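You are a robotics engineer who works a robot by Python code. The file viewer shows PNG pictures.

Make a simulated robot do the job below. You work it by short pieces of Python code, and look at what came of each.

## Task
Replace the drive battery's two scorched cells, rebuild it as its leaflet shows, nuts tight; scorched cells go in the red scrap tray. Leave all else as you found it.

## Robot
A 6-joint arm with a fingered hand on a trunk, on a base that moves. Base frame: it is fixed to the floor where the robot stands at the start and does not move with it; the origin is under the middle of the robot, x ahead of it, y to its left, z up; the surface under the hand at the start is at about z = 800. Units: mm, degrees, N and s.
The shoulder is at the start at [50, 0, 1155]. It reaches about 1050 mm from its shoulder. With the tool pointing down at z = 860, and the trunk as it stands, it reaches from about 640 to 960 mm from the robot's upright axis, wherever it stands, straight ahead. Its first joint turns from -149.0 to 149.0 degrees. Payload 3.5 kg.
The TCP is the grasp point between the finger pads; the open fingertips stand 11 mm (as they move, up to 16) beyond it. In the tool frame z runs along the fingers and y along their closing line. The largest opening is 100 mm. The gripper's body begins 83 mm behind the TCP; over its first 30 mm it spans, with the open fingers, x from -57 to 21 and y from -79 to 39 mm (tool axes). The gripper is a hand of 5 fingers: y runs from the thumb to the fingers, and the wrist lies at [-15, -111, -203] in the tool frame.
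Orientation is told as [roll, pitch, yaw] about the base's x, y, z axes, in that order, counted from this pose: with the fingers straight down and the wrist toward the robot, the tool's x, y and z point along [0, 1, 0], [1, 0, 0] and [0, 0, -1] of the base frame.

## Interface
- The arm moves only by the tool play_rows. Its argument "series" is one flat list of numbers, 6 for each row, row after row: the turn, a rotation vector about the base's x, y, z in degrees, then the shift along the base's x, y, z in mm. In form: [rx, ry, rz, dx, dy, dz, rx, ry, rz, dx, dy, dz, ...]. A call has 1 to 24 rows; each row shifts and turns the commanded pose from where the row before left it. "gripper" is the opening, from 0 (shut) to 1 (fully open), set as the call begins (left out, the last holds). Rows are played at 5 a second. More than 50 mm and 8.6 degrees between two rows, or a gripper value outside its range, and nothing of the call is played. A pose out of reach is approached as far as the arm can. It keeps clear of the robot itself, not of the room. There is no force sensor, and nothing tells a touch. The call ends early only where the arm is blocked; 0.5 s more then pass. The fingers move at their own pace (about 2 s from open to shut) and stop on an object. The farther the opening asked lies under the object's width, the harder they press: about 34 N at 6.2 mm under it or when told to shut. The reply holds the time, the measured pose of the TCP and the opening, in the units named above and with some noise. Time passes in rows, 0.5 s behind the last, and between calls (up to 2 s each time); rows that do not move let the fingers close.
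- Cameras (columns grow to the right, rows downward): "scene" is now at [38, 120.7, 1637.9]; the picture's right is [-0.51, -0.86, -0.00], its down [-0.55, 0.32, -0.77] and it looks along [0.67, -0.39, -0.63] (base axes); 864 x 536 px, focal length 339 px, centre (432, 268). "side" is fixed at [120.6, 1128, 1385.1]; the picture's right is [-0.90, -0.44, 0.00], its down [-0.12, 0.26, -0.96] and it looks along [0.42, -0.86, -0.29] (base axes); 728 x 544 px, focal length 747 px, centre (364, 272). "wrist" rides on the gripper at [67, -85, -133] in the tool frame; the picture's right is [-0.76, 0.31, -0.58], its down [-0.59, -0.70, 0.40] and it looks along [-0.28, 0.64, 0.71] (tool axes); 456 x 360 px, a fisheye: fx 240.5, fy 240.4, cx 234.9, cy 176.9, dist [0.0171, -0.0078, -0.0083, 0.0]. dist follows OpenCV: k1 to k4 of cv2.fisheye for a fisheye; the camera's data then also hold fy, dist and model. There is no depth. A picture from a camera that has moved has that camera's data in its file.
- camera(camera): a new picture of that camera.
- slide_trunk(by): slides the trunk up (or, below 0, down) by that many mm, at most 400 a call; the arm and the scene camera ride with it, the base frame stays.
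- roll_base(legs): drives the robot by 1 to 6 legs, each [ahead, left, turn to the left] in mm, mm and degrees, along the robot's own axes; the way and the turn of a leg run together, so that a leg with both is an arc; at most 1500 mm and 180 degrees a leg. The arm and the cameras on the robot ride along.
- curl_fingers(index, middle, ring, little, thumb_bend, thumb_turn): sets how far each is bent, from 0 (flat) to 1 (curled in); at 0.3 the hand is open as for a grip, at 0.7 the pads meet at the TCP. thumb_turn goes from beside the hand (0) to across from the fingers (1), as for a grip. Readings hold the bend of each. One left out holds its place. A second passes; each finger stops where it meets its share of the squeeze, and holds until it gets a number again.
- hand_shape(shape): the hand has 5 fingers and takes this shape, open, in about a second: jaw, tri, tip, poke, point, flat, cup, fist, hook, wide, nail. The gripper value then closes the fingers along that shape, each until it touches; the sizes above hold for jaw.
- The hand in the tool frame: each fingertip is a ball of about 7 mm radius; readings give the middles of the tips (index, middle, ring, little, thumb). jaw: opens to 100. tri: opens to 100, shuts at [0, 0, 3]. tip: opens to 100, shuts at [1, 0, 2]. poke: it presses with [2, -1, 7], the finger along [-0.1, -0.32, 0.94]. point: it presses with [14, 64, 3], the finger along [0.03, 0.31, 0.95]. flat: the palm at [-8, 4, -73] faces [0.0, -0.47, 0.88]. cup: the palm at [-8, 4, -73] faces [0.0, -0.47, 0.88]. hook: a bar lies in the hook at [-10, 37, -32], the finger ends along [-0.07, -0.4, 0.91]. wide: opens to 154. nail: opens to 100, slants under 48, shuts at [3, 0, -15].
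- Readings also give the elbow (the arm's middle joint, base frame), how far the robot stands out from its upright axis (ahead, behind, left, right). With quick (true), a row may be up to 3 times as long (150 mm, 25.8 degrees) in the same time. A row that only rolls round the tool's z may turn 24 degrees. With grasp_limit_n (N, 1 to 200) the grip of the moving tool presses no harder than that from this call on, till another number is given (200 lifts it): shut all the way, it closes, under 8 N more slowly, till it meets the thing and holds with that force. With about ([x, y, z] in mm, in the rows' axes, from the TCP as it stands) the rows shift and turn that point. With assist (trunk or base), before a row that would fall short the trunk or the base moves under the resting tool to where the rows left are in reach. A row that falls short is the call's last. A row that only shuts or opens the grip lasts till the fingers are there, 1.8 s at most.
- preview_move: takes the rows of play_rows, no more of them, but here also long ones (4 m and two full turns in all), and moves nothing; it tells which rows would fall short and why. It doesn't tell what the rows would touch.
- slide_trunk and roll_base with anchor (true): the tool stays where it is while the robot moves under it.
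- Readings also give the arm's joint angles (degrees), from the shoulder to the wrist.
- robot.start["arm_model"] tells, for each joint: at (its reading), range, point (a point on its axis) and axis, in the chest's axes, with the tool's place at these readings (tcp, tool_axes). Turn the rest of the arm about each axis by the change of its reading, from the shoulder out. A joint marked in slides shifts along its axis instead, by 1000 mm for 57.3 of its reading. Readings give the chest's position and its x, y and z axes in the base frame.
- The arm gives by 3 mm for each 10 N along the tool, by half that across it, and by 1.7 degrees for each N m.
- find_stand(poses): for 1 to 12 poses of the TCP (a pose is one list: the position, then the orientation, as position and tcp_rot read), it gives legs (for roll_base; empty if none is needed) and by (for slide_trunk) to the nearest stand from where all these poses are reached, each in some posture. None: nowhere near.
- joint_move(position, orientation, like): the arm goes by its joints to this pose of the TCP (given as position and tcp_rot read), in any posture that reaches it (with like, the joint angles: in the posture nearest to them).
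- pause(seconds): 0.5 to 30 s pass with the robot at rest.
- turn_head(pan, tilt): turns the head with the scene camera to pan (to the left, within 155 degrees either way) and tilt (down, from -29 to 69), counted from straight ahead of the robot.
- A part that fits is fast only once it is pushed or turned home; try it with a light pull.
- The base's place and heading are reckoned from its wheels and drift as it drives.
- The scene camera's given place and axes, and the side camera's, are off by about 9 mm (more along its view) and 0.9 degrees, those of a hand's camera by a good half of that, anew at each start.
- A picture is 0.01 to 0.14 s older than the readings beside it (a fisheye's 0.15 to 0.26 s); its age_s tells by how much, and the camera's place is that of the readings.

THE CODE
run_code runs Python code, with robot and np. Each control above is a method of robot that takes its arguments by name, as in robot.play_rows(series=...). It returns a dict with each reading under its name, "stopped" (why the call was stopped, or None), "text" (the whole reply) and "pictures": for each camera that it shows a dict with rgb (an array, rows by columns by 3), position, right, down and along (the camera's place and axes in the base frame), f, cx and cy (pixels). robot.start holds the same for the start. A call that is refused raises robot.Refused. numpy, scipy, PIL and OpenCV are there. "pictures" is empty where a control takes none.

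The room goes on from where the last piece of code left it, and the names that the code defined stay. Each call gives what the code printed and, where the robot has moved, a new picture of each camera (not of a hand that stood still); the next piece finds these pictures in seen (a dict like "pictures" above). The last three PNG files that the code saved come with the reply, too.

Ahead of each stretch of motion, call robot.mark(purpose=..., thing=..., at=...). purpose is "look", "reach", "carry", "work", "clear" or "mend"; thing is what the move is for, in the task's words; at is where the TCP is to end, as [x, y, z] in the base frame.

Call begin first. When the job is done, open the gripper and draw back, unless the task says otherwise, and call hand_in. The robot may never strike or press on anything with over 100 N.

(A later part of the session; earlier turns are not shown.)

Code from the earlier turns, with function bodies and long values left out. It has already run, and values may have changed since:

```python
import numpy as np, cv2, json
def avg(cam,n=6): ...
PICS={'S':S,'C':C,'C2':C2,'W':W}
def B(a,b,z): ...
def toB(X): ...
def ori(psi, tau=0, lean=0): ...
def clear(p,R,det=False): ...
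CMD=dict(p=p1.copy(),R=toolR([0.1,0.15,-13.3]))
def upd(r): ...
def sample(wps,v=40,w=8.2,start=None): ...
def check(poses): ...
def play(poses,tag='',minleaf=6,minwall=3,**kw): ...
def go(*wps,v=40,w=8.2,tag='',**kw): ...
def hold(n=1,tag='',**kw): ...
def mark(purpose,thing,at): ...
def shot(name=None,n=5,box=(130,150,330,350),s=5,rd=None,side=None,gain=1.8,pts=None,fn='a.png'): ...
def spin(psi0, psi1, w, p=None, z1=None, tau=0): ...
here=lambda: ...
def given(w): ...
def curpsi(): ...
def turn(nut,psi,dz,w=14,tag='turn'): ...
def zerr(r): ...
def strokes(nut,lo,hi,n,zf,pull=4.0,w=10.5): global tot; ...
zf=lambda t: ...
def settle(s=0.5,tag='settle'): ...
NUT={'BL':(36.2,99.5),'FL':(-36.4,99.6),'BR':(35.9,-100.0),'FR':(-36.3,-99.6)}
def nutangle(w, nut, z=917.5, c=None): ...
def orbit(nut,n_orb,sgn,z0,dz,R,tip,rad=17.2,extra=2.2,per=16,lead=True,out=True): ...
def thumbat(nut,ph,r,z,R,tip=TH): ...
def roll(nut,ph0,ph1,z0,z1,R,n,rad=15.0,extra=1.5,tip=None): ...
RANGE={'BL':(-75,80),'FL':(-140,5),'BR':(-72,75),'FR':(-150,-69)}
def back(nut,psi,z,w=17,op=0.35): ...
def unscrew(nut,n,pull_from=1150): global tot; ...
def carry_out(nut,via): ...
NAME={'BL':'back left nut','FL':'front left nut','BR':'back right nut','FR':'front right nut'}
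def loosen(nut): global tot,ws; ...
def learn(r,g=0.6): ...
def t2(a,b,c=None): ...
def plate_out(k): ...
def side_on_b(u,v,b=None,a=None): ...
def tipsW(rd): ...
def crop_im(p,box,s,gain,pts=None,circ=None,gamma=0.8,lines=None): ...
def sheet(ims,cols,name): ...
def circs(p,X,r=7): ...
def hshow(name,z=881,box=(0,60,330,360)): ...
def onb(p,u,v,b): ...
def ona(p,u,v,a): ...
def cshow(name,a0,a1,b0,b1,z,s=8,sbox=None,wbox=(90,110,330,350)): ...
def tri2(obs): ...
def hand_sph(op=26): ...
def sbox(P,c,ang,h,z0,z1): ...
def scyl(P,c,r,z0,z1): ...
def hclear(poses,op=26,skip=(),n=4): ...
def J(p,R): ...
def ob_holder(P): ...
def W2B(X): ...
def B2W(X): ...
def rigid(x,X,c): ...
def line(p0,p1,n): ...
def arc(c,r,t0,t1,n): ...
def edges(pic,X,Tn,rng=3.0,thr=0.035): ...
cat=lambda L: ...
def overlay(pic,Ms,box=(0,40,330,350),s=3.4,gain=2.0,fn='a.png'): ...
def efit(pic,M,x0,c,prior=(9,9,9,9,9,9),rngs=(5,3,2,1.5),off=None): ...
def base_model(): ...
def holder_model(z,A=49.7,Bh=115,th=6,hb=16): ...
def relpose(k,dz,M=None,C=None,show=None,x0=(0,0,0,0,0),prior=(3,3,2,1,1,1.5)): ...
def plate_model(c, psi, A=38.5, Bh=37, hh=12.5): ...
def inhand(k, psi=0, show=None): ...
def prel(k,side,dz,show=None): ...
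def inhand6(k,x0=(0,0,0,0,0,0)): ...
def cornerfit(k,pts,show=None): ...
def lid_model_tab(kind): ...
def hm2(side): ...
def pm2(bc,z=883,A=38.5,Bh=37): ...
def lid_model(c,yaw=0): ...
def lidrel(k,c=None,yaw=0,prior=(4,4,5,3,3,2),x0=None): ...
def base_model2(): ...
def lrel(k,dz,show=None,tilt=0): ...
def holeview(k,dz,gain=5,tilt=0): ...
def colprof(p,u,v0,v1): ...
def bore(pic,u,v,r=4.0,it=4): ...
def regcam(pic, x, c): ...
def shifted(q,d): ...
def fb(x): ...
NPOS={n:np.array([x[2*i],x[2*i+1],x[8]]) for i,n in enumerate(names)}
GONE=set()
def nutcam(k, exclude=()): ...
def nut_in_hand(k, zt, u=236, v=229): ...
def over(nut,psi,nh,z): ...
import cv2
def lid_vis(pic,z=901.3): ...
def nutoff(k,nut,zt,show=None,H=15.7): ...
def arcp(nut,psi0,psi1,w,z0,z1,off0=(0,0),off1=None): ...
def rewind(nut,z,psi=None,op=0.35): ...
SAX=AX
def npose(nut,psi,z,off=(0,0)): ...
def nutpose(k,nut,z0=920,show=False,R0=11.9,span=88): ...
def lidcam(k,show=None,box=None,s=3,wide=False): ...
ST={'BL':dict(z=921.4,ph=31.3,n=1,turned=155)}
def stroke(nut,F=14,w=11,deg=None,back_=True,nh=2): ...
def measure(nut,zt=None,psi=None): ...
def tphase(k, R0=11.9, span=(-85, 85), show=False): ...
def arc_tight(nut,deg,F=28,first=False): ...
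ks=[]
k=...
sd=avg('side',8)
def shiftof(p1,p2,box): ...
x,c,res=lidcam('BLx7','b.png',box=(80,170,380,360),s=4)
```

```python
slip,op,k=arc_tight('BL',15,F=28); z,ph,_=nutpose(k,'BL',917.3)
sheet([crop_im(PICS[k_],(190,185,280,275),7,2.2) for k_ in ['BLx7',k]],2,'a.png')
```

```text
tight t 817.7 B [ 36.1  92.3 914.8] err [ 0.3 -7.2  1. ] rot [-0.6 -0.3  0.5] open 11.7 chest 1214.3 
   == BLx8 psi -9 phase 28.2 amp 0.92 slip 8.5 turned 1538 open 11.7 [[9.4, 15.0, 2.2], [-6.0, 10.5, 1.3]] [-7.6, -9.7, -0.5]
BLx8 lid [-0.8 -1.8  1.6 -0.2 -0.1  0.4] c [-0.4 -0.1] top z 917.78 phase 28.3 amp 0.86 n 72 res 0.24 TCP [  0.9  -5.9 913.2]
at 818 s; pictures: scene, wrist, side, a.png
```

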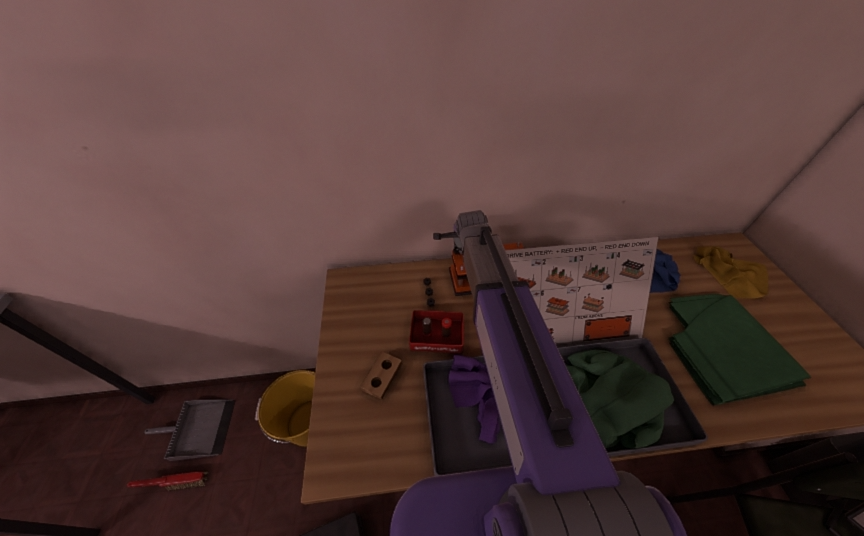

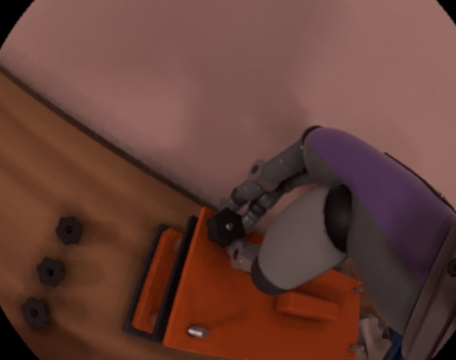

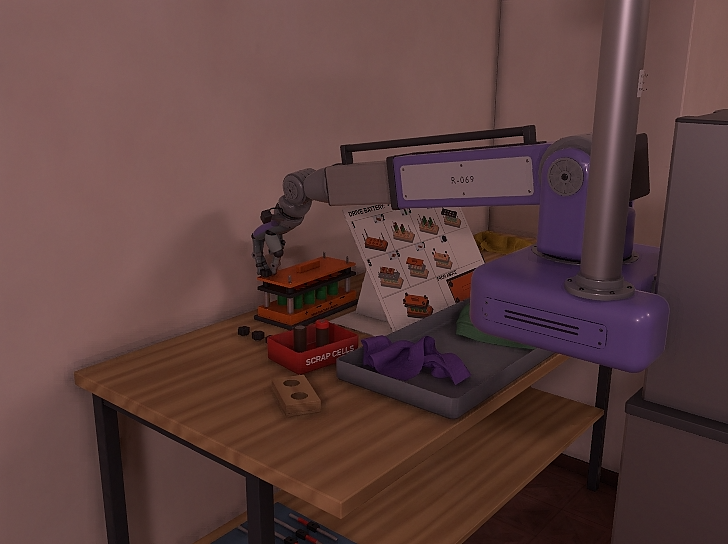

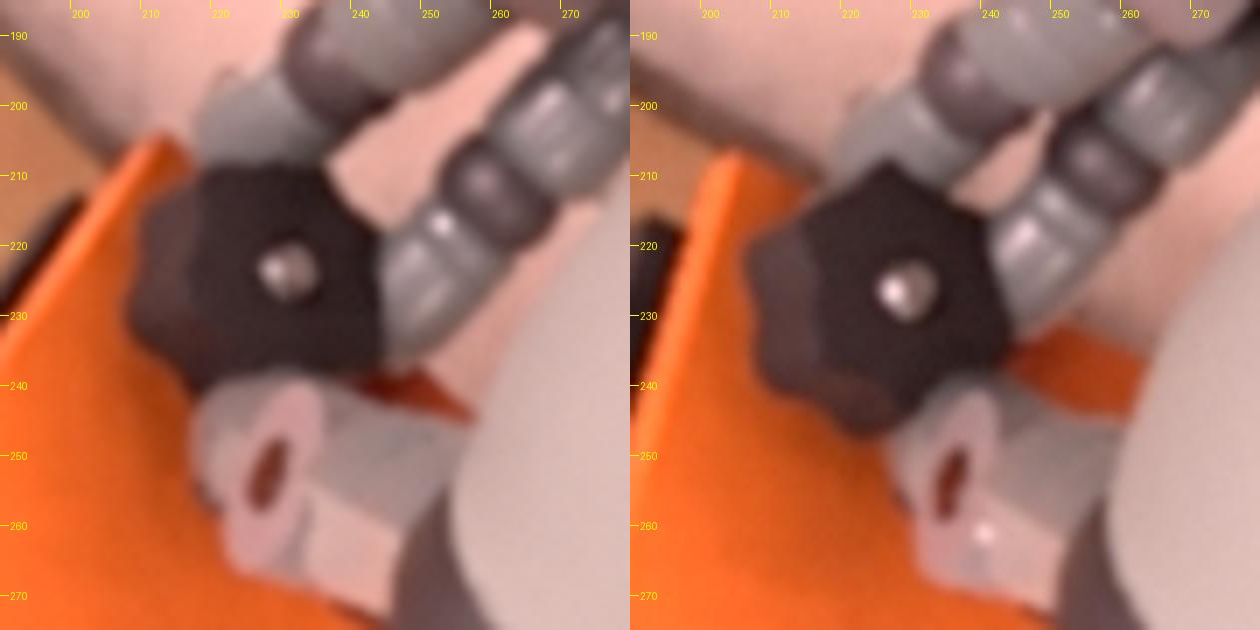

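```python
mark('clear',NAME['BL'],B(*NUT['BL'],940))
r=play([(CMD['p'],CMD['R'])]*2+[(CMD['p']+[0,0,dz],CMD['R']) for dz in (1,4,9,14,16,16)],gripper=0.36); learn(r,0.5)
shot('BLdone',box=None,n=8); z,ph,im=nutpose('BLdone','BL',917.5,show=False)
sheet([crop_im(PICS[k_],(185,195,270,270),7,2.2) for k_ in ['BLdone','W25']],2,'a.png')
```

```text
t 820.8 B [ 34.6 100.5 931.6] err [-1.2  1.   1.8] rot [-0.1 -0.3  0.4] open 37.1 chest 1214.7 
BLdone lid [-2.1  0.3  1.9 -0.5 -0.3  0.4] c [0.2 0.3] top z 919.73 phase 25.1 amp 1.02 n 72 res 0.11 TCP [  0.7   0.2 929.7]
at 821 s; pictures: scene, wrist, side, a.png
```

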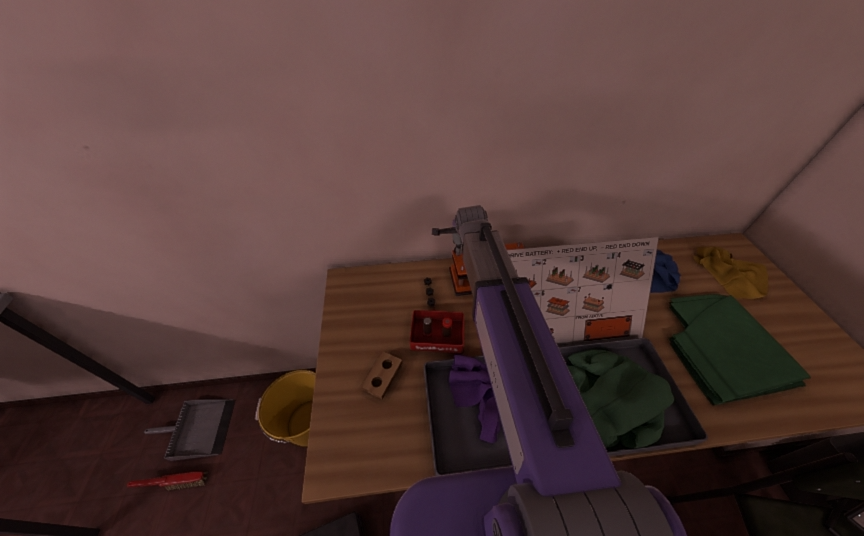

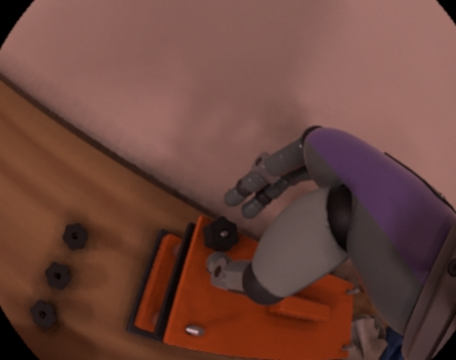

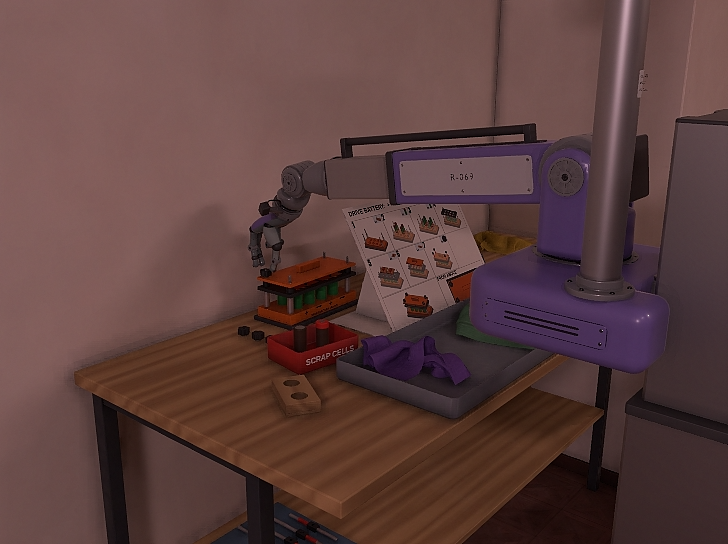

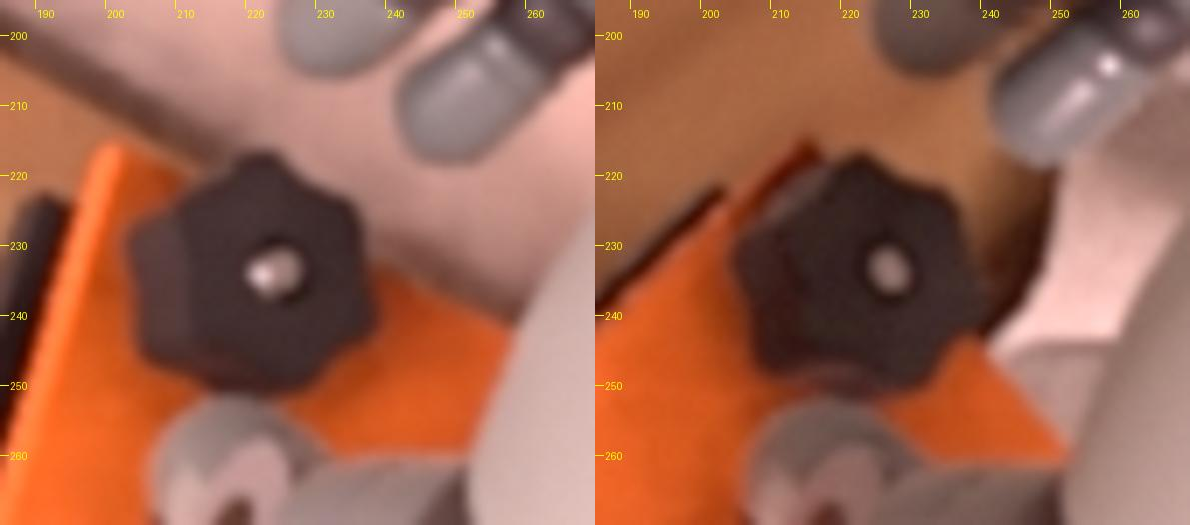

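```python
def fetch(nut,via):
    a,b,_=NPOS[nut]; mark('reach',NAME[nut],B(a,b,813.5))
    wp=via+[(B(a+0.4,b-3,895),ori(-63)),(B(a+0.4,b,838),ori(-65),26),(B(a+0.4,b,821),ori(-65),10),(B(a+0.4,b,813.2),ori(-65),4)]
    ps=sample(wp,w=11); print(check(ps),hclear(ps,36,skip=('nuts','table')))
    r=play(ps+[ps[-1]],quick=True); k='N'+nut+'b'
    shot(k,box=(120,150,330,360),s=4.5,gain=2.2); return nutcam(k)
p=toB(CMD['p'])
d,t,q=fetch('FR',[(B(p[0]-3,p[1]+6,945),ori(-12),20),(B(-35,170,945),ori(-45))])
```

```text
{'n': 13, 'leaf': 77, 'wall': 38, 'table': 35, 'ext': (5.9, 7.9), 'q4': 39, 'q5': (-74, -47), 'q6': 96} [(18.4, 'studBL', 0), (21.1, 'tray', 17), (39.8, 'studFL', 21), (40.0, 'base', 3)]
 t 823.8 B [-77.1 201.3 813. ] err [-0.1 -0.1 -0.2] rot [-0.3 -0.   0.4] open 36.8 chest 1214.7 
NFRb ['FL', 'BR', 'FR'] offset [ 0.33 -0.35  0.57 -0.01 -0.01 -0.  ] real TCP [-76.7 201.  813.6]
at 824 s; pictures: scene, wrist, side, a.png
```

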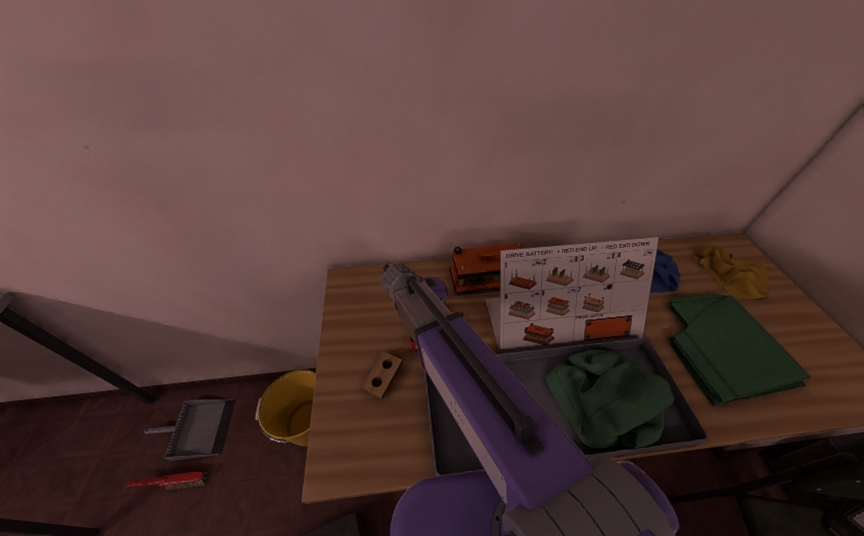

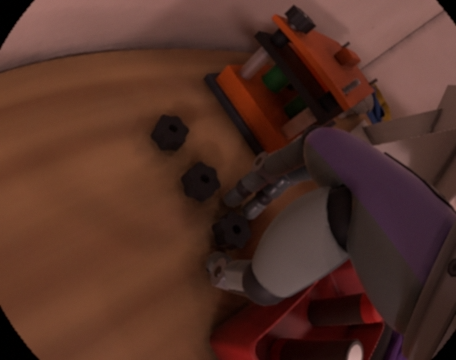

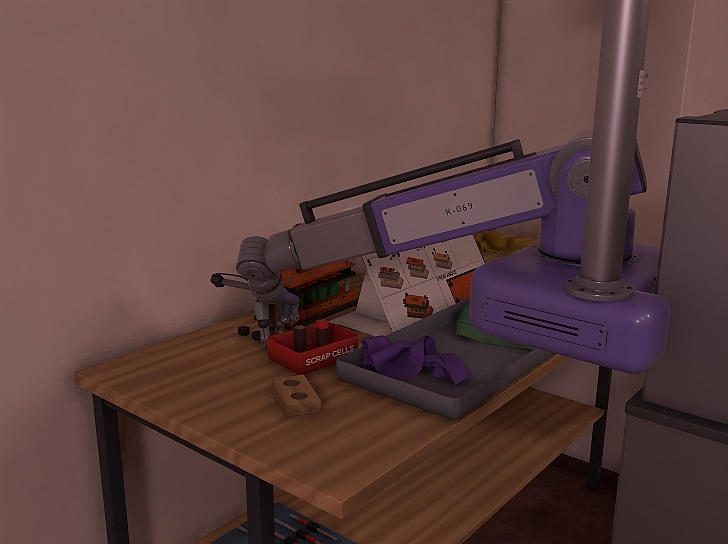

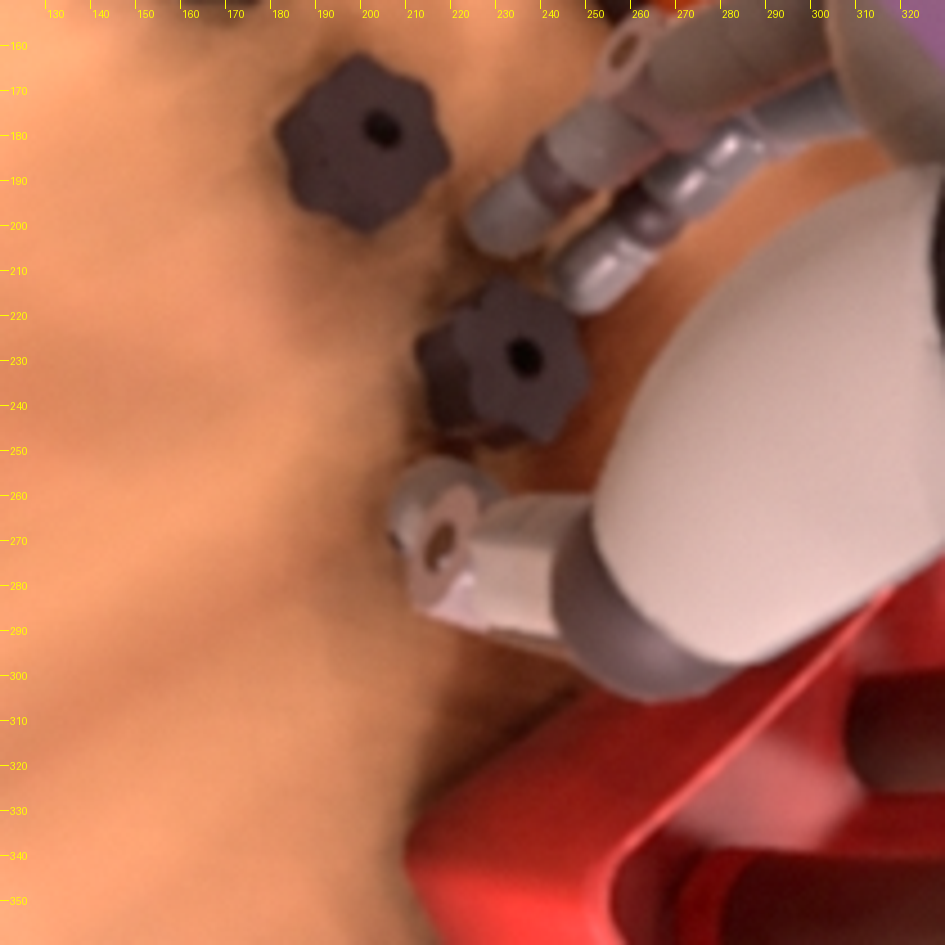

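```python
def grab(nut):
    r=hold(1,gripper=0.05,grasp_limit_n=14); print(r['fingertips']); k='N'+nut+'c'
    shot(k,box=(190,180,280,280),s=7,gain=2.5,fn='b.png')
    try: d,t,q=nutcam(k,exclude=[nut]); zt=t[2]-NPOS[nut][2]
    except Exception as e: zt=None; print(e)
    GONE.add(nut); return zt
ZT=grab('FR'); nh=nut_in_hand('NFRc',ZT)
for psi in list(range(-180,-139,8))+list(range(-76,-55,4)): print(psi,clear(*npose('FR',psi,914)))
```

```text
t 825.1 B [-77.1 201.3 813.1] err [-0.1 -0.1 -0.1] rot [-0.3 -0.   0.4] open 21.1 chest 1214.7 
[[7.7, 15.2, 2.6], [-9.1, 16.3, 4.5], [-23.1, -18.3, -46.1], [-32.2, -17.5, -54.7], [0.0, -17.1, 1.5]]
NFRc ['FL', 'BR'] offset [-0.07 -0.37  0.1  -0.    0.02  0.  ] real TCP [-77.1 201.  813.2]
NFRc bore px [238.1 227. ] in tool [-0.42  1.46] -4.3 con 0.92
-180 {'leaf': 37, 'wall': 2, 'table': 136, 'ext': np.float64(18.3), 'q4': -10, 'q5': -119, 'q6': 163}
-172 {'leaf': 36, 'wall': 6, 'table': 136, 'ext': np.float64(17.9), 'q4': -15, 'q5': -117, 'q6': 155}
-164 {'leaf': 36, 'wall': 13, 'table': 136, 'ext': np.float64(17.5), 'q4': -19, 'q5': -115, 'q6': 148}
-156 {'leaf': 35, 'wall': 21, 'table': 136, 'ext': np.float64(16.9), 'q4': -23, 'q5': -112, 'q6': 140}
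-148 {'leaf': 34, 'wall': 21, 'table': 136, 'ext': np.float64(16.2), 'q4': -26, 'q5': -109, 'q6': 134}
-140 {'leaf': 33, 'wall': 21, 'table': 136, 'ext': np.float64(15.5), 'q4': -29, 'q5': -106, 'q6': 127}
-76 {'leaf': 20, 'wall': 90, 'table': 136, 'ext': np.float64(8.7), 'q4': -36, 'q5': -68, 'q6': 75}
-72 {'leaf': 16, 'wall': 97, 'table': 136, 'ext': np.float64(8.4), 'q4': -35, 'q5': -65, 'q6': 71}
-68 {'leaf': 11, 'wall': 104, 'table': 136, 'ext': np.float64(8.0), 'q4': -34, 'q5': -63, 'q6': 67}
-64 {'leaf': 7, 'wall': 107, 'table': 136, 'ext': np.float64(7.7), 'q4': -33, 'q5': -60, 'q6': 63}
-60 {'leaf': 3, 'wall': 106, 'table': 136, 'ext': np.float64(7.4), 'q4': -31, 'q5': -58, 'q6': 59}
-56 {'leaf': 0, 'wall': 104, 'table': 136, 'ext': np.float64(7.2), 'q4': -30, 'q5': -55, 'q6': 54}
at 825 s; pictures: scene, wrist, side, b.png
```

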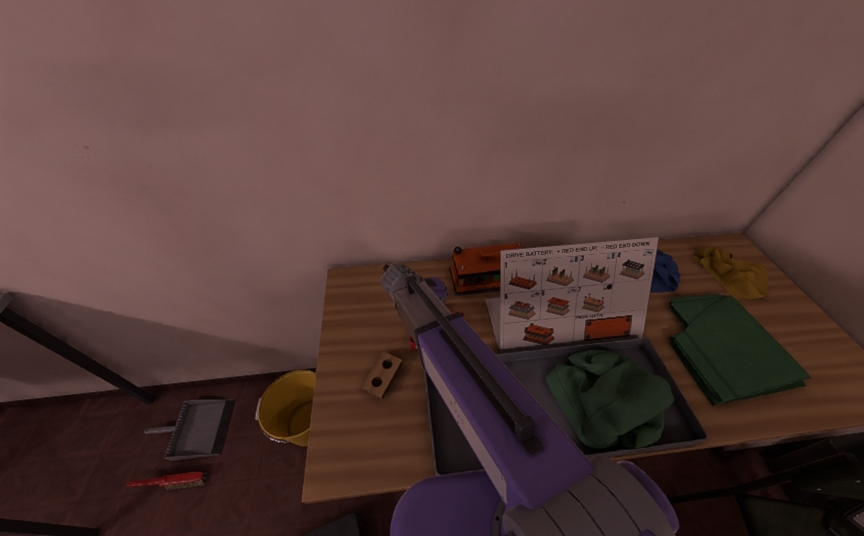

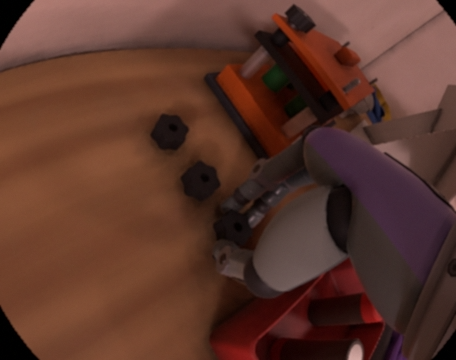

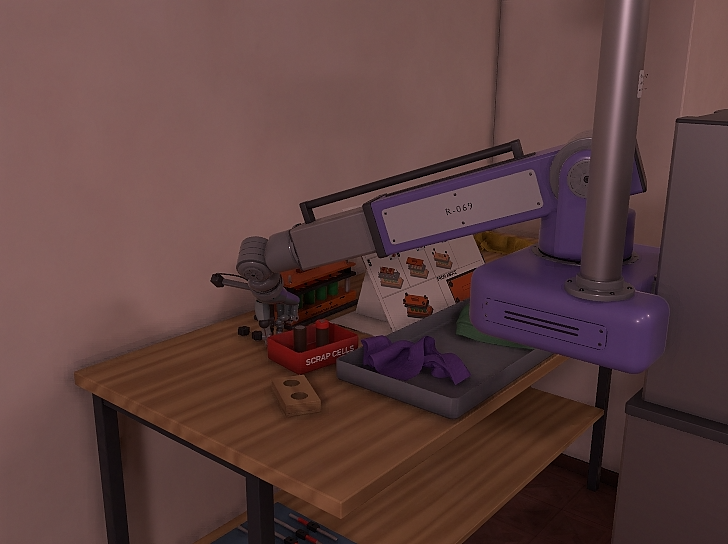

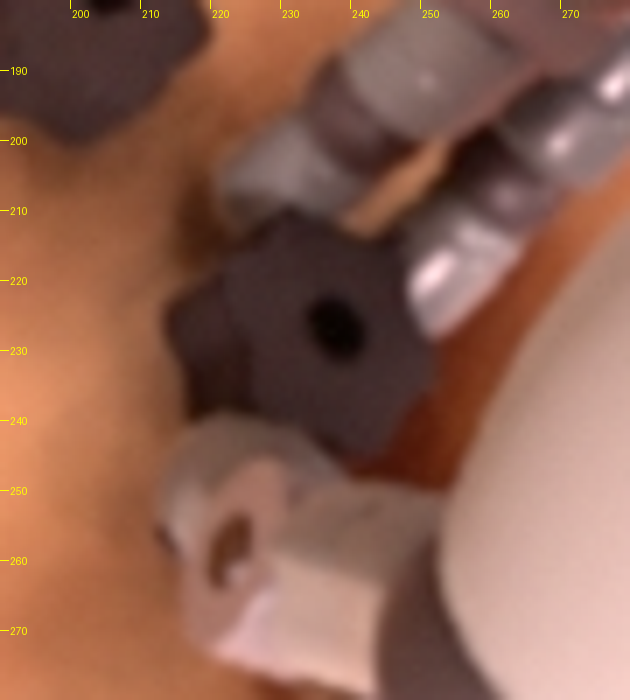

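```python
RANGE['FR']=(-157,-69)
def bring(nut,nh,via,w=11):
    lo,hi=RANGE[nut]; mark('carry',NAME[nut],B(*NUT[nut],917.5))
    p=CMD['p'].copy(); R=CMD['R'].copy(); zh=917.5+15.7+nh[2]+2.5
    ps=[(p+[0,0,dz],R) for dz in (0.8,2,5)]
    wp=[(p+[0,0,25],R,14)]+via+[(npose(nut,hi,zh+9,nh[:2])[0],ori(hi),14),(npose(nut,hi,zh,nh[:2])[0],ori(hi),5)]
    ps+=sample(wp,w=w,start=ps[-1]); print(check(ps),hclear(ps[5:],20))
    r=play(ps+[ps[-1]],quick=True); print(r['fingertips'])
    shot('N'+nut+'d',box=None); return nutoff('N'+nut+'d',nut,nh[2],'a.png')
pb=toB(CMD['p'])
off,zb,nh=bring('FR',nh,[(B(pb[0]+4,pb[1]-4,905),ori(-68),28),(B(-55,165,948),ori(-72),32),(B(-36,20,953),ori(-74)),(B(-37,-90,951),ori(-70),30)])
sd=avg('side',8); sheet([crop_im(sd,(322,230,372,275),14,2.2),crop_im(PICS['NFRd'],(195,195,265,258),10,3)],2,'b.png')
```

```text
{'n': 20, 'leaf': 13, 'wall': 96, 'table': 36, 'ext': (6.8, 8.0), 'q4': 39, 'q5': (-82, -65), 'q6': 96} [(8.2, 'studFR', 0), (26.6, 'studFL', 21), (39.7, 'nuts', 0), (42.6, 'tray', 21)]
 t 829.7 B [-38.1 -98.5 932.3] err [-0.6 -0.4  0.9] rot [-0.2  0.   0.2] open 19.9 chest 1214.7 
[[9.9, 15.1, 3.9], [-9.5, 14.4, 2.6], [-22.9, -18.7, -55.1], [-32.2, -17.6, -62.4], [0.0, -17.1, 1.5]]
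NFRd bore px [237.8 227.9] in tool [-0.44  0.66] -4.3 con 0.94
   lid fit [-1.1  -1.48  1.42 -0.02 -0.08 -0.07] 0.07 nut bottom off [-1.15  2.18] z 919.4 TCP z 930.9
at 830 s; pictures: scene, wrist, side, a.png, b.png
```

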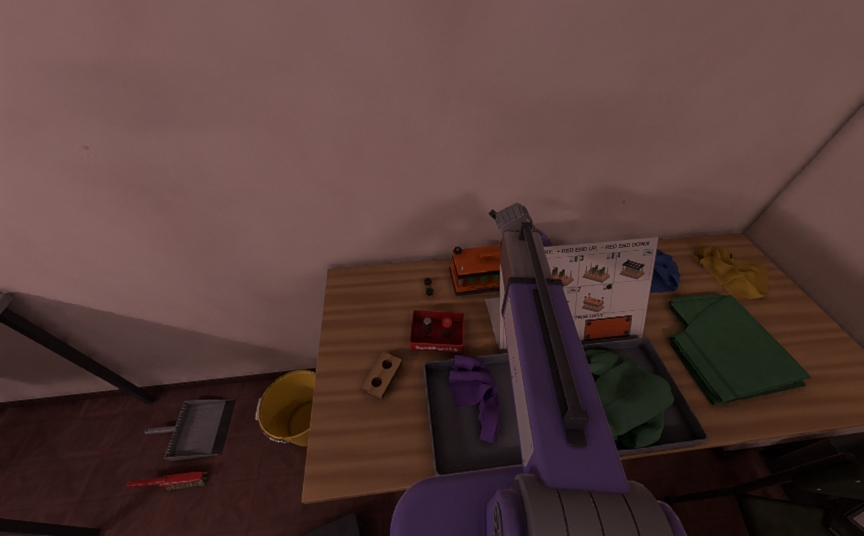

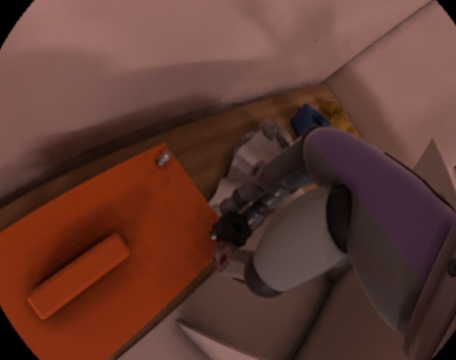

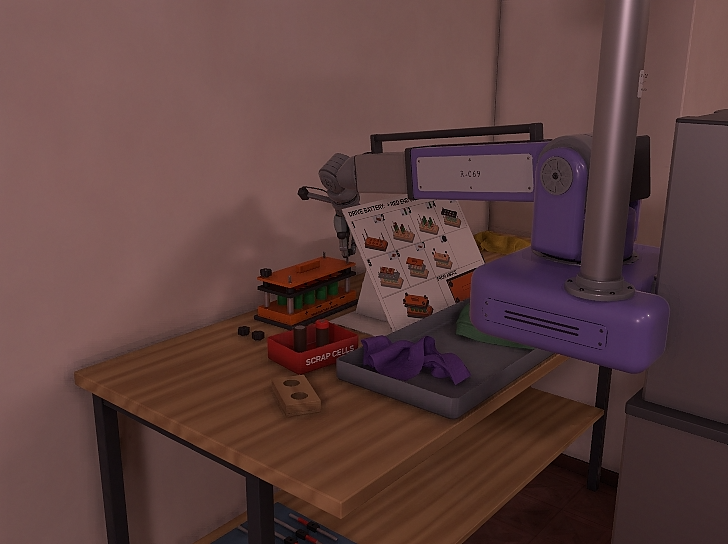

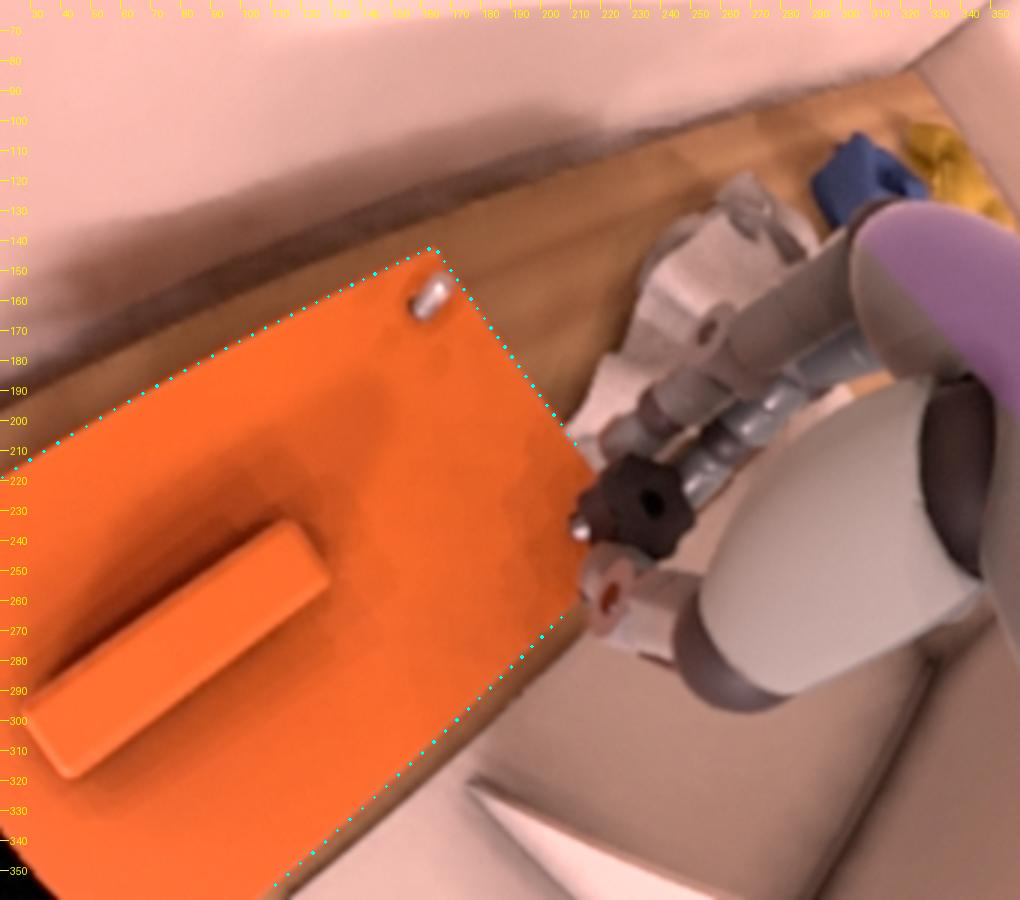

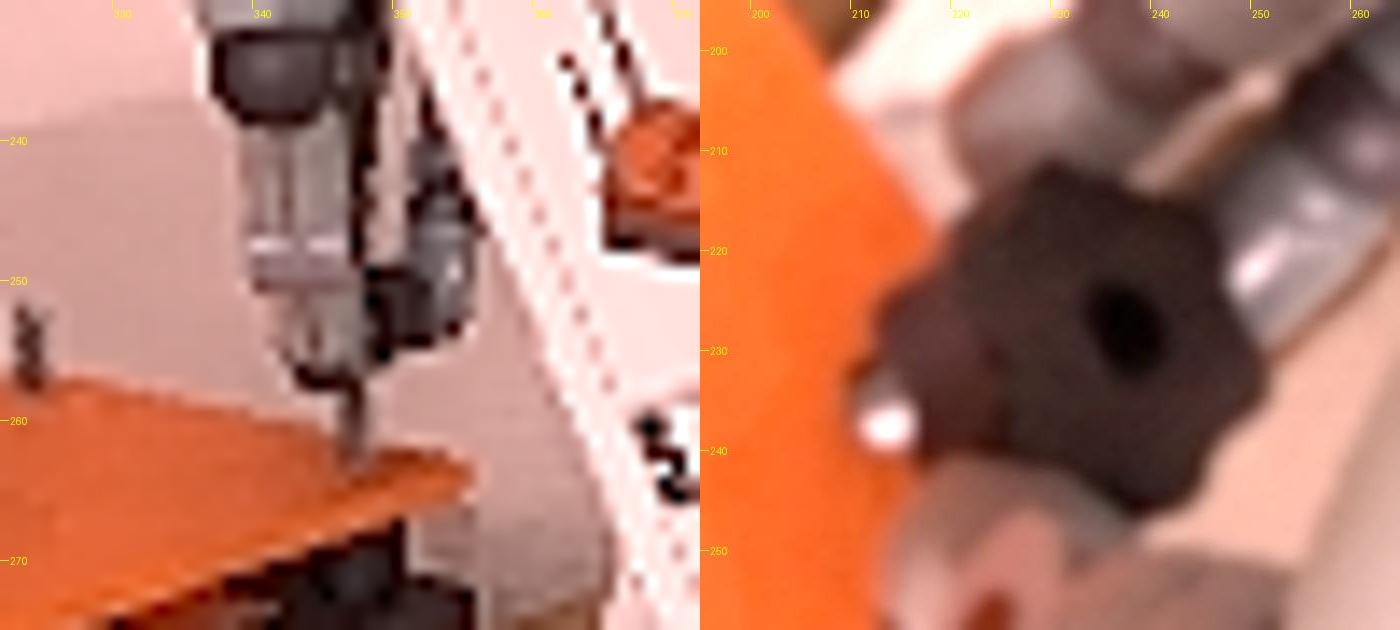

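```python
def centre(nut,off,zt,tol=0.75,bias=(0,0)):
    for i in range(3):
        e=np.array(off)-bias
        if np.hypot(*e)<tol: return True,off
        p=toB(CMD['p']); r=play([(B(p[0]-e[0]*f,p[1]-e[1]*f,p[2]),CMD['R']) for f in (0.5,0.95,0.95)])
        shot('N'+nut+'e',box=None); off,zb,nh=nutoff('N'+nut+'e',nut,zt)
        if np.hypot(*(np.array(off)-bias))<1.0: return True,off
    return False,off
def seat(nut,zb,zt):
    p=toB(CMD['p']); R=CMD['R'].copy()
    r=go((B(p[0],p[1],p[2]-6),R,2)); shot('N'+nut+'f',box=None); off,z1,nh=nutoff('N'+nut+'f',nut,zt)
    if z1>zb-4.0: print('not entering'); return False
    p=toB(CMD['p']); r=go((B(p[0],p[1],p[2]-(z1-904.0)),R,2.6)); shot('N'+nut+'g',box=None); off,z2,nh=nutoff('N'+nut+'g',nut,zt); return z2<908
ok,off=centre('FR',off,ZT,bias=np.array([-0.3,0]))
if ok: print(seat('FR',zb,ZT))
sd=avg('side',8); w=shot('tmp',box=None); sheet([crop_im(sd,(322,230,372,275),14,2.2),crop_im(w,(195,195,265,258),10,3)],2,'b.png')
```

```text
t 830.4 B [ -37.1 -101.   931.9] err [-0.4 -0.9  0.5] rot [-0.2  0.   0.2] open 19.9 chest 1214.7 
NFRe bore px [237.5 228.1] in tool [-0.26  0.43] -4.3 con 0.95
   lid fit [-0.36 -2.64  0.66 -0.01 -0.15  0.15] 0.05 nut bottom off [-0.78  1.07] z 919.8 TCP z 931.2
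 t 831.1 B [ -36.3 -100.   932.2] err [-0.   1.1  0.8] rot [-0.2  0.   0.2] open 19.9 chest 1214.7 
NFRe bore px [237.5 228.1] in tool [-0.27  0.43] -4.3 con 0.92
   lid fit [ 0.12 -0.38  0.88  0.04 -0.07  0.17] 0.05 nut bottom off [-0.46 -0.2 ] z 919.9 TCP z 931.3
 t 832.2 B [ -36.8 -101.2  925.2] err [-0.5  0.  -0.2] rot [-0.1  0.1  0.2] open 20.0 chest 1214.7 
NFRf bore px [237.7 228.3] in tool [-0.49  0.39] -4.3 con 0.97
   lid fit [-0.43 -0.93 -0.57  0.11  0.03  0.19] 0.05 nut bottom off [-0.67 -0.78] z 914.3 TCP z 925.8
 t 833.4 B [ -35.4 -100.8  918.3] err [0.9 0.4 3.2] rot [-0.2  0.   0.2] open 20.0 chest 1215.1 
NFRg bore px [238.1 229.2] in tool [-1.03 -0.03] -4.3 con 0.93
   lid fit [ 0.73 -0.76  1.46 -0.02 -0.02  0.14] 0.06 nut bottom off [-1.1  -0.42] z 905.4 TCP z 916.8
True
at 833 s; pictures: scene, wrist, side, b.png
```

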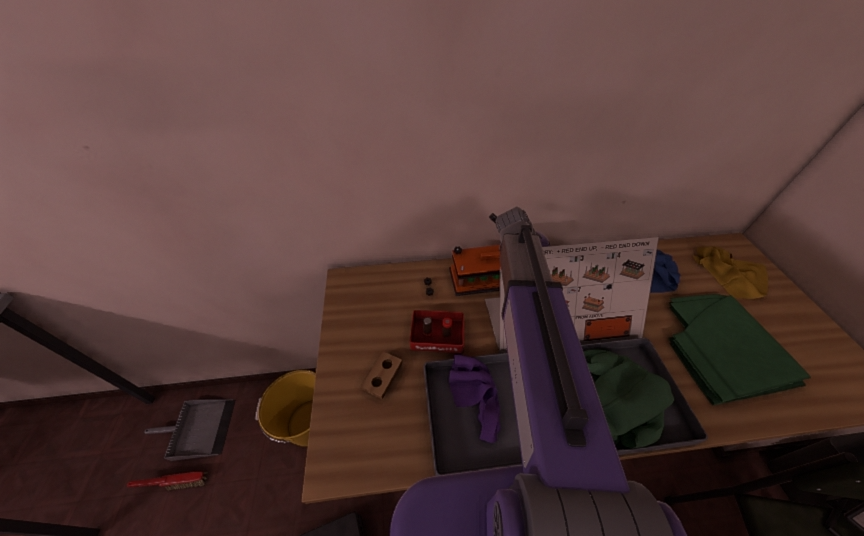

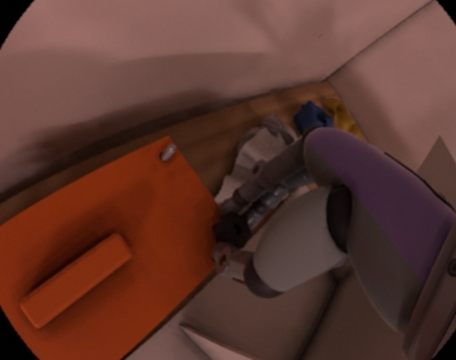

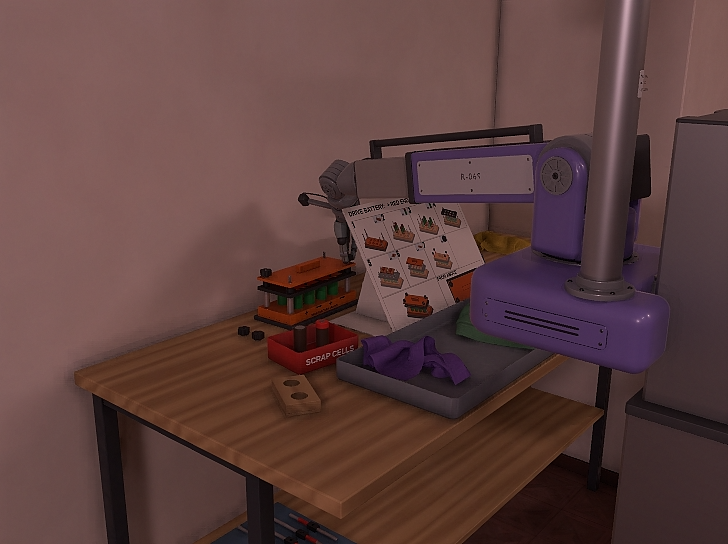

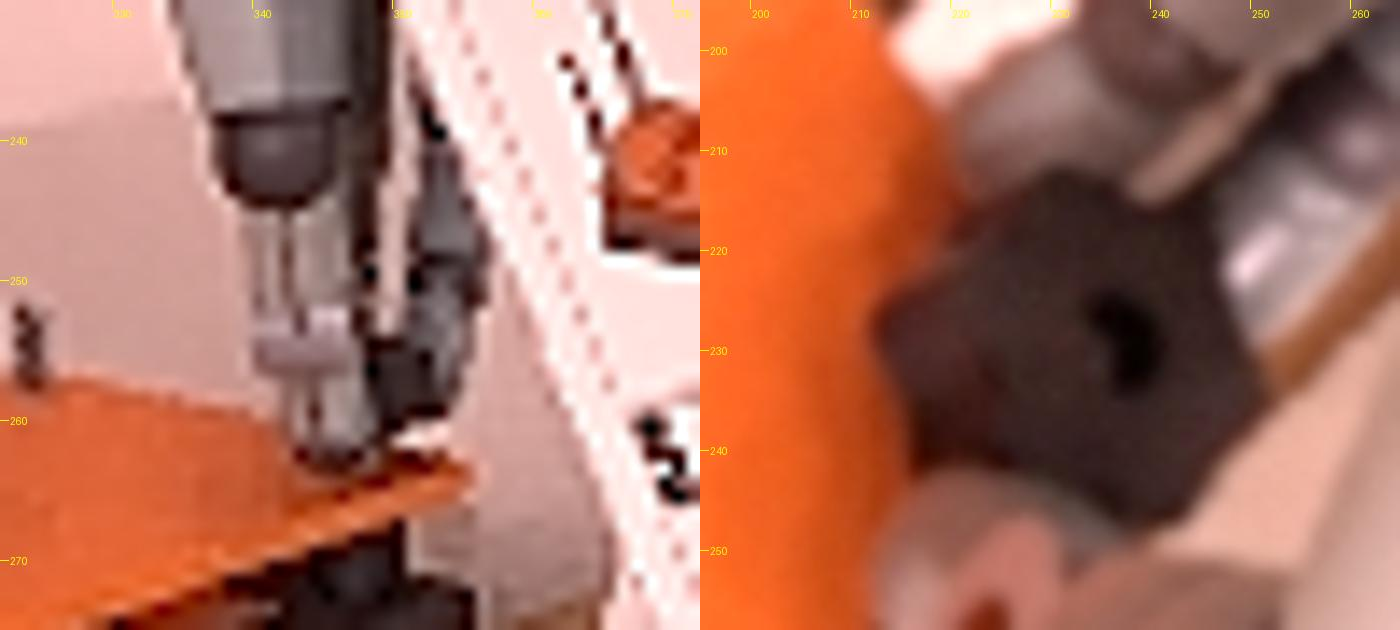

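```python
def start(nut,nh):
    lo,hi=RANGE[nut]; mark('work',NAME[nut],B(*NUT[nut],914)); z=CMD['p'][2]
    t=tphase('N'+nut+'g'); ST[nut]=dict(z=921.9,ph=(t[0]+hi)%60,n=1,turned=0,pend=hi-lo); print('start phase',ST[nut]['ph'],t[1])
    o0=(CMD['R'].T@(B(*SAX[nut],z)-CMD['p']))[:2]
    r=play(arcp(nut,hi,lo,11,z,z-0.2,o0,nh[:2]*0.5),quick=True,tag='turn'); shot(nut+'t1',box=None,n=3); print(r['fingertips'])
    return measure(nut,917.8)
SAX['FR']=(-36.6,-100.4)
slip,=start('FR',nh)
for i in range(3):
    if abs(slip)>14: break
    slip,op=stroke('FR')
    if op<9: break
sheet([crop_im(PICS['FRo%d'%i],(200,195,270,265),5,2.2) for i in range(1,ST['FR']['n']+1)],4,'a.png')
```

```text
start phase 34.86881144161801 0.9951724969274228
turn t 835.6 B [ -35.5 -100.4  918.2] err [0.7 0.1 3.3] rot [-0.3  0.3  0.4] open 19.5 chest 1215.0 
[[9.9, 15.1, 3.9], [-8.4, 14.8, 3.3], [-22.9, -18.7, -55.1], [-32.2, -17.6, -62.4], [0.1, -16.4, 2.1]]
  back t 838.6 B [-37.  -99.9 917.3] err [-0.4  0.5 -0.5] rot [-0.5  0.1  0.4] open 37.3 chest 1215.0 
FRo1 lid [-0.9 -0.9 -0.5 -0.2 -0.1  5.8] c [-0.9  0.9] top z 921.41 phase 9.1 amp 1.07 n 64 res 0.1 TCP [ -0.1   1.  917.8]
   == FR stroke 1 turned 86 slip 2.3 top 921.4
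turn t 842.1 B [-36.9 -99.7 917. ] err [-0.3  0.7 -0.5] rot [0.1 0.3 0.3] open 19.6 chest 1216.0 
  back t 845.4 B [ -36.8 -100.3  918.7] err [-0.2  0.1  1.2] rot [-0.6  0.2  0.5] open 34.7 chest 1216.0 
FRo2 lid [-1.2  0.4  1.2 -0.4  0.   2.1] c [-0.7  0.1] top z 920.29 phase 40.6 amp 1.04 n 68 res 0.1 TCP [  0.3  -0.6 917.5]
   == FR stroke 2 turned 174 slip -0.6 top 920.3
turn t 847.9 B [ -36.5 -100.4  917.3] err [0.1 0.  0.6] rot [-0.1  0.4  0.5] open 17.9 chest 1216.0 
  back t 851.1 B [ -36.2 -100.9  917.3] err [ 0.4 -0.5  0.6] rot [-0.4  0.4  0.4] open 35.9 chest 1216.0 
FRo3 lid [-0.1 -1.1  0.3 -0.3 -0.1  4.8] c [-1.1  0.4] top z 920.39 phase 14.0 amp 1.1 n 72 res 0.2 TCP [ -0.1   0.3 917. ]
   == FR stroke 3 turned 261 slip 1.4 top 920.4
turn t 854.6 B [ -35.5 -101.1  916.4] err [ 1.1 -0.7 -0. ] rot [0.1 0.4 0.3] open 18.9 chest 1216.0 
  back t 857.8 B [ -37.8 -100.1  917.2] err [-1.2  0.3  0.8] rot [-0.6  0.2  0.2] open 36.1 chest 1216.0 
FRo4 lid [-1.2 -0.9  0.1 -0.1 -0.   5.4] c [-1.2  0.7] top z 920.41 phase 45.7 amp 1.01 n 65 res 0.12 TCP [ -0.6   0.7 917.1]
   == FR stroke 4 turned 349 slip -0.3 top 920.4
at 858 s; pictures: scene, wrist, side, a.png
```

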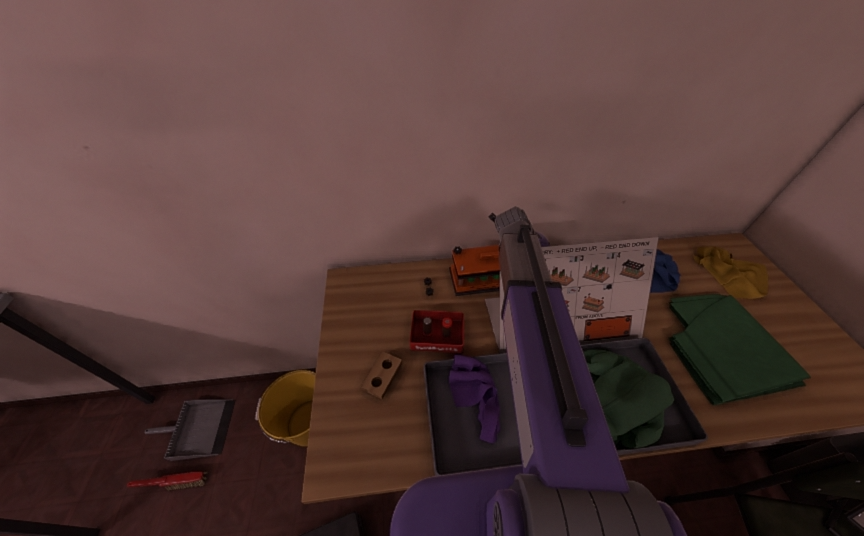

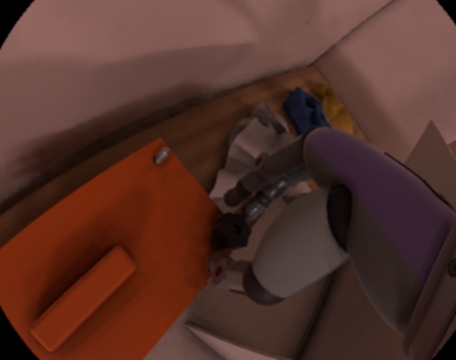

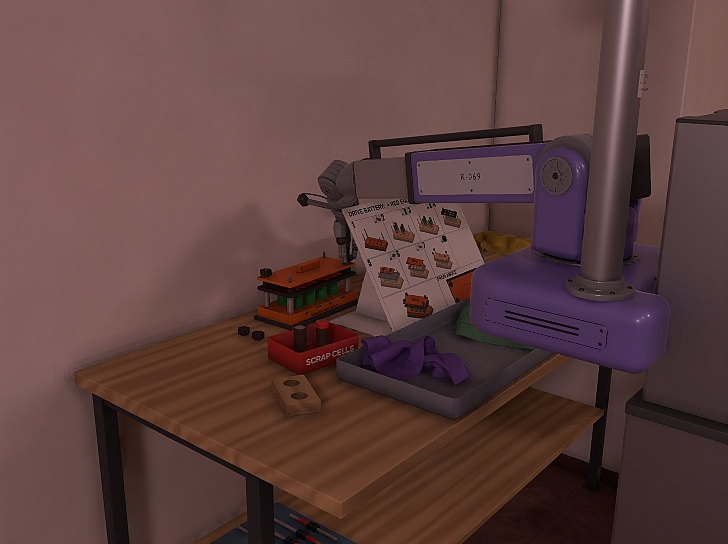

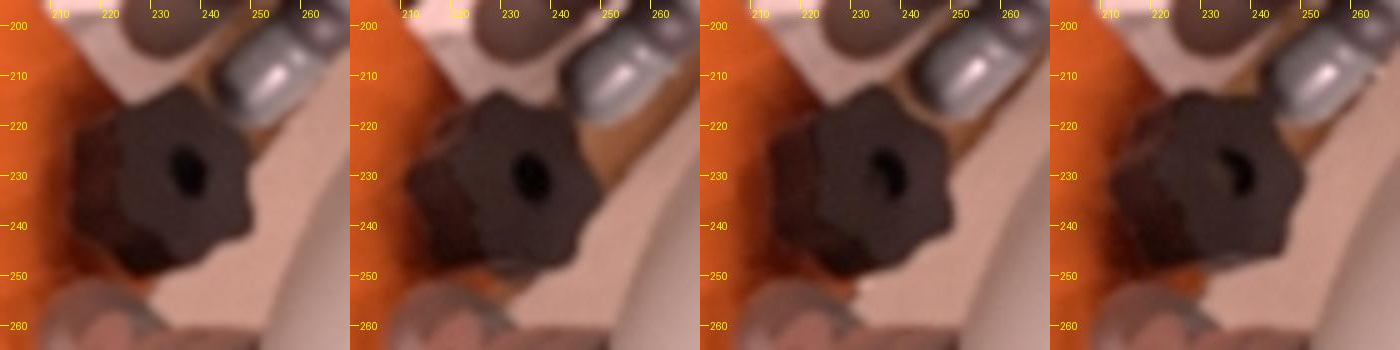

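```python
import io,contextlib
def rundown(nut,upto,w=12):
    lo,hi=RANGE[nut]
    while ST[nut]['turned']+(hi-lo)<upto:
        buf=io.StringIO()
        with contextlib.redirect_stdout(buf): slip,op=stroke(nut,w=w)
        L=buf.getvalue().splitlines(); print(L[-2][:140]); print(L[-1],'open',op)
        if abs(slip)>14 or op<9: print(buf.getvalue()); return False
    return True
ok=rundown('FR',1420)
n=ST['FR']['n']; sheet([crop_im(PICS['FRo%d'%i],(200,195,270,265),4,2.2) for i in range(5,n+1)],6,'a.png')
```

```text
FRo5 lid [-0.1 -1.  -0.  -0.4 -0.   4.6] c [-1.   0.1] top z 919.61 phase 16.3 amp 1.04 n 68 res 0.11 TCP [  0.    0.3 916. ]
   == FR stroke 5 turned 439 slip -1.3 top 919.6 open 15.7
FRo6 lid [-1.2  0.9  2.1 -0.3  0.   3. ] c [ 0.1 -0. ] top z 918.78 phase 46.0 amp 1.04 n 63 res 0.09 TCP [  1.1  -1.5 914. ]
   == FR stroke 6 turned 529 slip -2.4 top 918.8 open 17.1
FRo7 lid [-0.5 -0.8  0.8 -0.4  0.   3.9] c [-0.8  0.1] top z 919.21 phase 15.9 amp 0.94 n 71 res 0.15 TCP [ -0.2  -0.3 915.4]
   == FR stroke 7 turned 619 slip -2.1 top 919.2 open 17.4
FRo8 lid [-0.8  1.8  2.  -0.5  0.1  1.9] c [ 0.8 -0.1] top z 918.59 phase 44.8 amp 1.11 n 63 res 0.17 TCP [  1.1  -1.8 912.1]
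   == FR stroke 8 turned 710 slip -3.1 top 918.6 open 20.0
FRo9 lid [-0.2 -0.5  0.2 -0.1  0.   5.5] c [-1.1  0.3] top z 918.81 phase 16.2 amp 1.08 n 66 res 0.11 TCP [ -0.7   0.7 916. ]
   == FR stroke 9 turned 799 slip -0.6 top 918.8 open 18.4
FRo10 lid [-0.7 -1.1  2.3 -0.1 -0.1  5.2] c [-1.2  0.1] top z 918.38 phase 45.3 amp 1.06 n 63 res 0.13 TCP [ -0.4   0.8 915. ]
   == FR stroke 10 turned 890 slip -2.9 top 918.4 open 18.6
FRo11 lid [-1.7  2.2  1.9 -0.5  0.   1.7] c [ 0.4 -0.1] top z 917.69 phase 15.0 amp 0.95 n 61 res 0.14 TCP [  0.9  -1.9 911.2]
   == FR stroke 11 turned 980 slip -2.3 top 917.7 open 15.8
FRo12 lid [-0.8  1.1  4.  -0.4 -0.1  1.2] c [ 0.3 -0.1] top z 917.22 phase 46.3 amp 0.92 n 63 res 0.17 TCP [  1.6  -2.3 911.1]
   == FR stroke 12 turned 1069 slip -0.8 top 917.2 open 16.2
FRo13 lid [-1.1 -1.1  0.6 -0.1  0.   0.4] c [0.1 3.8] top z 921.6 phase 27.6 amp 0.97 n 64 res 0.25 TCP [ -0.3   0.2 913.4]
   == FR stroke 13 turned 1147 slip 9.3 top 921.6 open 17.7
FRo14 lid [-0.5 -0.2  1.4 -0.3  0.   0.3] c [-0.4  0.9] top z 918.25 phase 10.2 amp 0.9 n 58 res 0.15 TCP [  0.1   0.6 912.4]
   == FR stroke 14 turned 1225 slip 10.6 top 918.2 open 16.1
FRo15 lid [-0.5 -0.5  1.7 -0.1  0.   0.4] c [-0.6  1.3] top z 918.38 phase 48.3 amp 0.75 n 60 res 0.24 TCP [  0.1   0.2 912.9]
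   == FR stroke 15 turned 1307 slip 6.1 top 918.4 open 16.9
FRo16 lid [-0.7  0.3  1.3 -0.1  0.1  0.3] c [-0.1  2. ] top z 919.09 phase 20.9 amp 0.99 n 62 res 0.23 TCP [ -0.4  -0.1 912.4]
   == FR stroke 16 turned 1394 slip 0.6 top 919.1 open 14.8
at 936 s; pictures: scene, wrist, side, a.png
```

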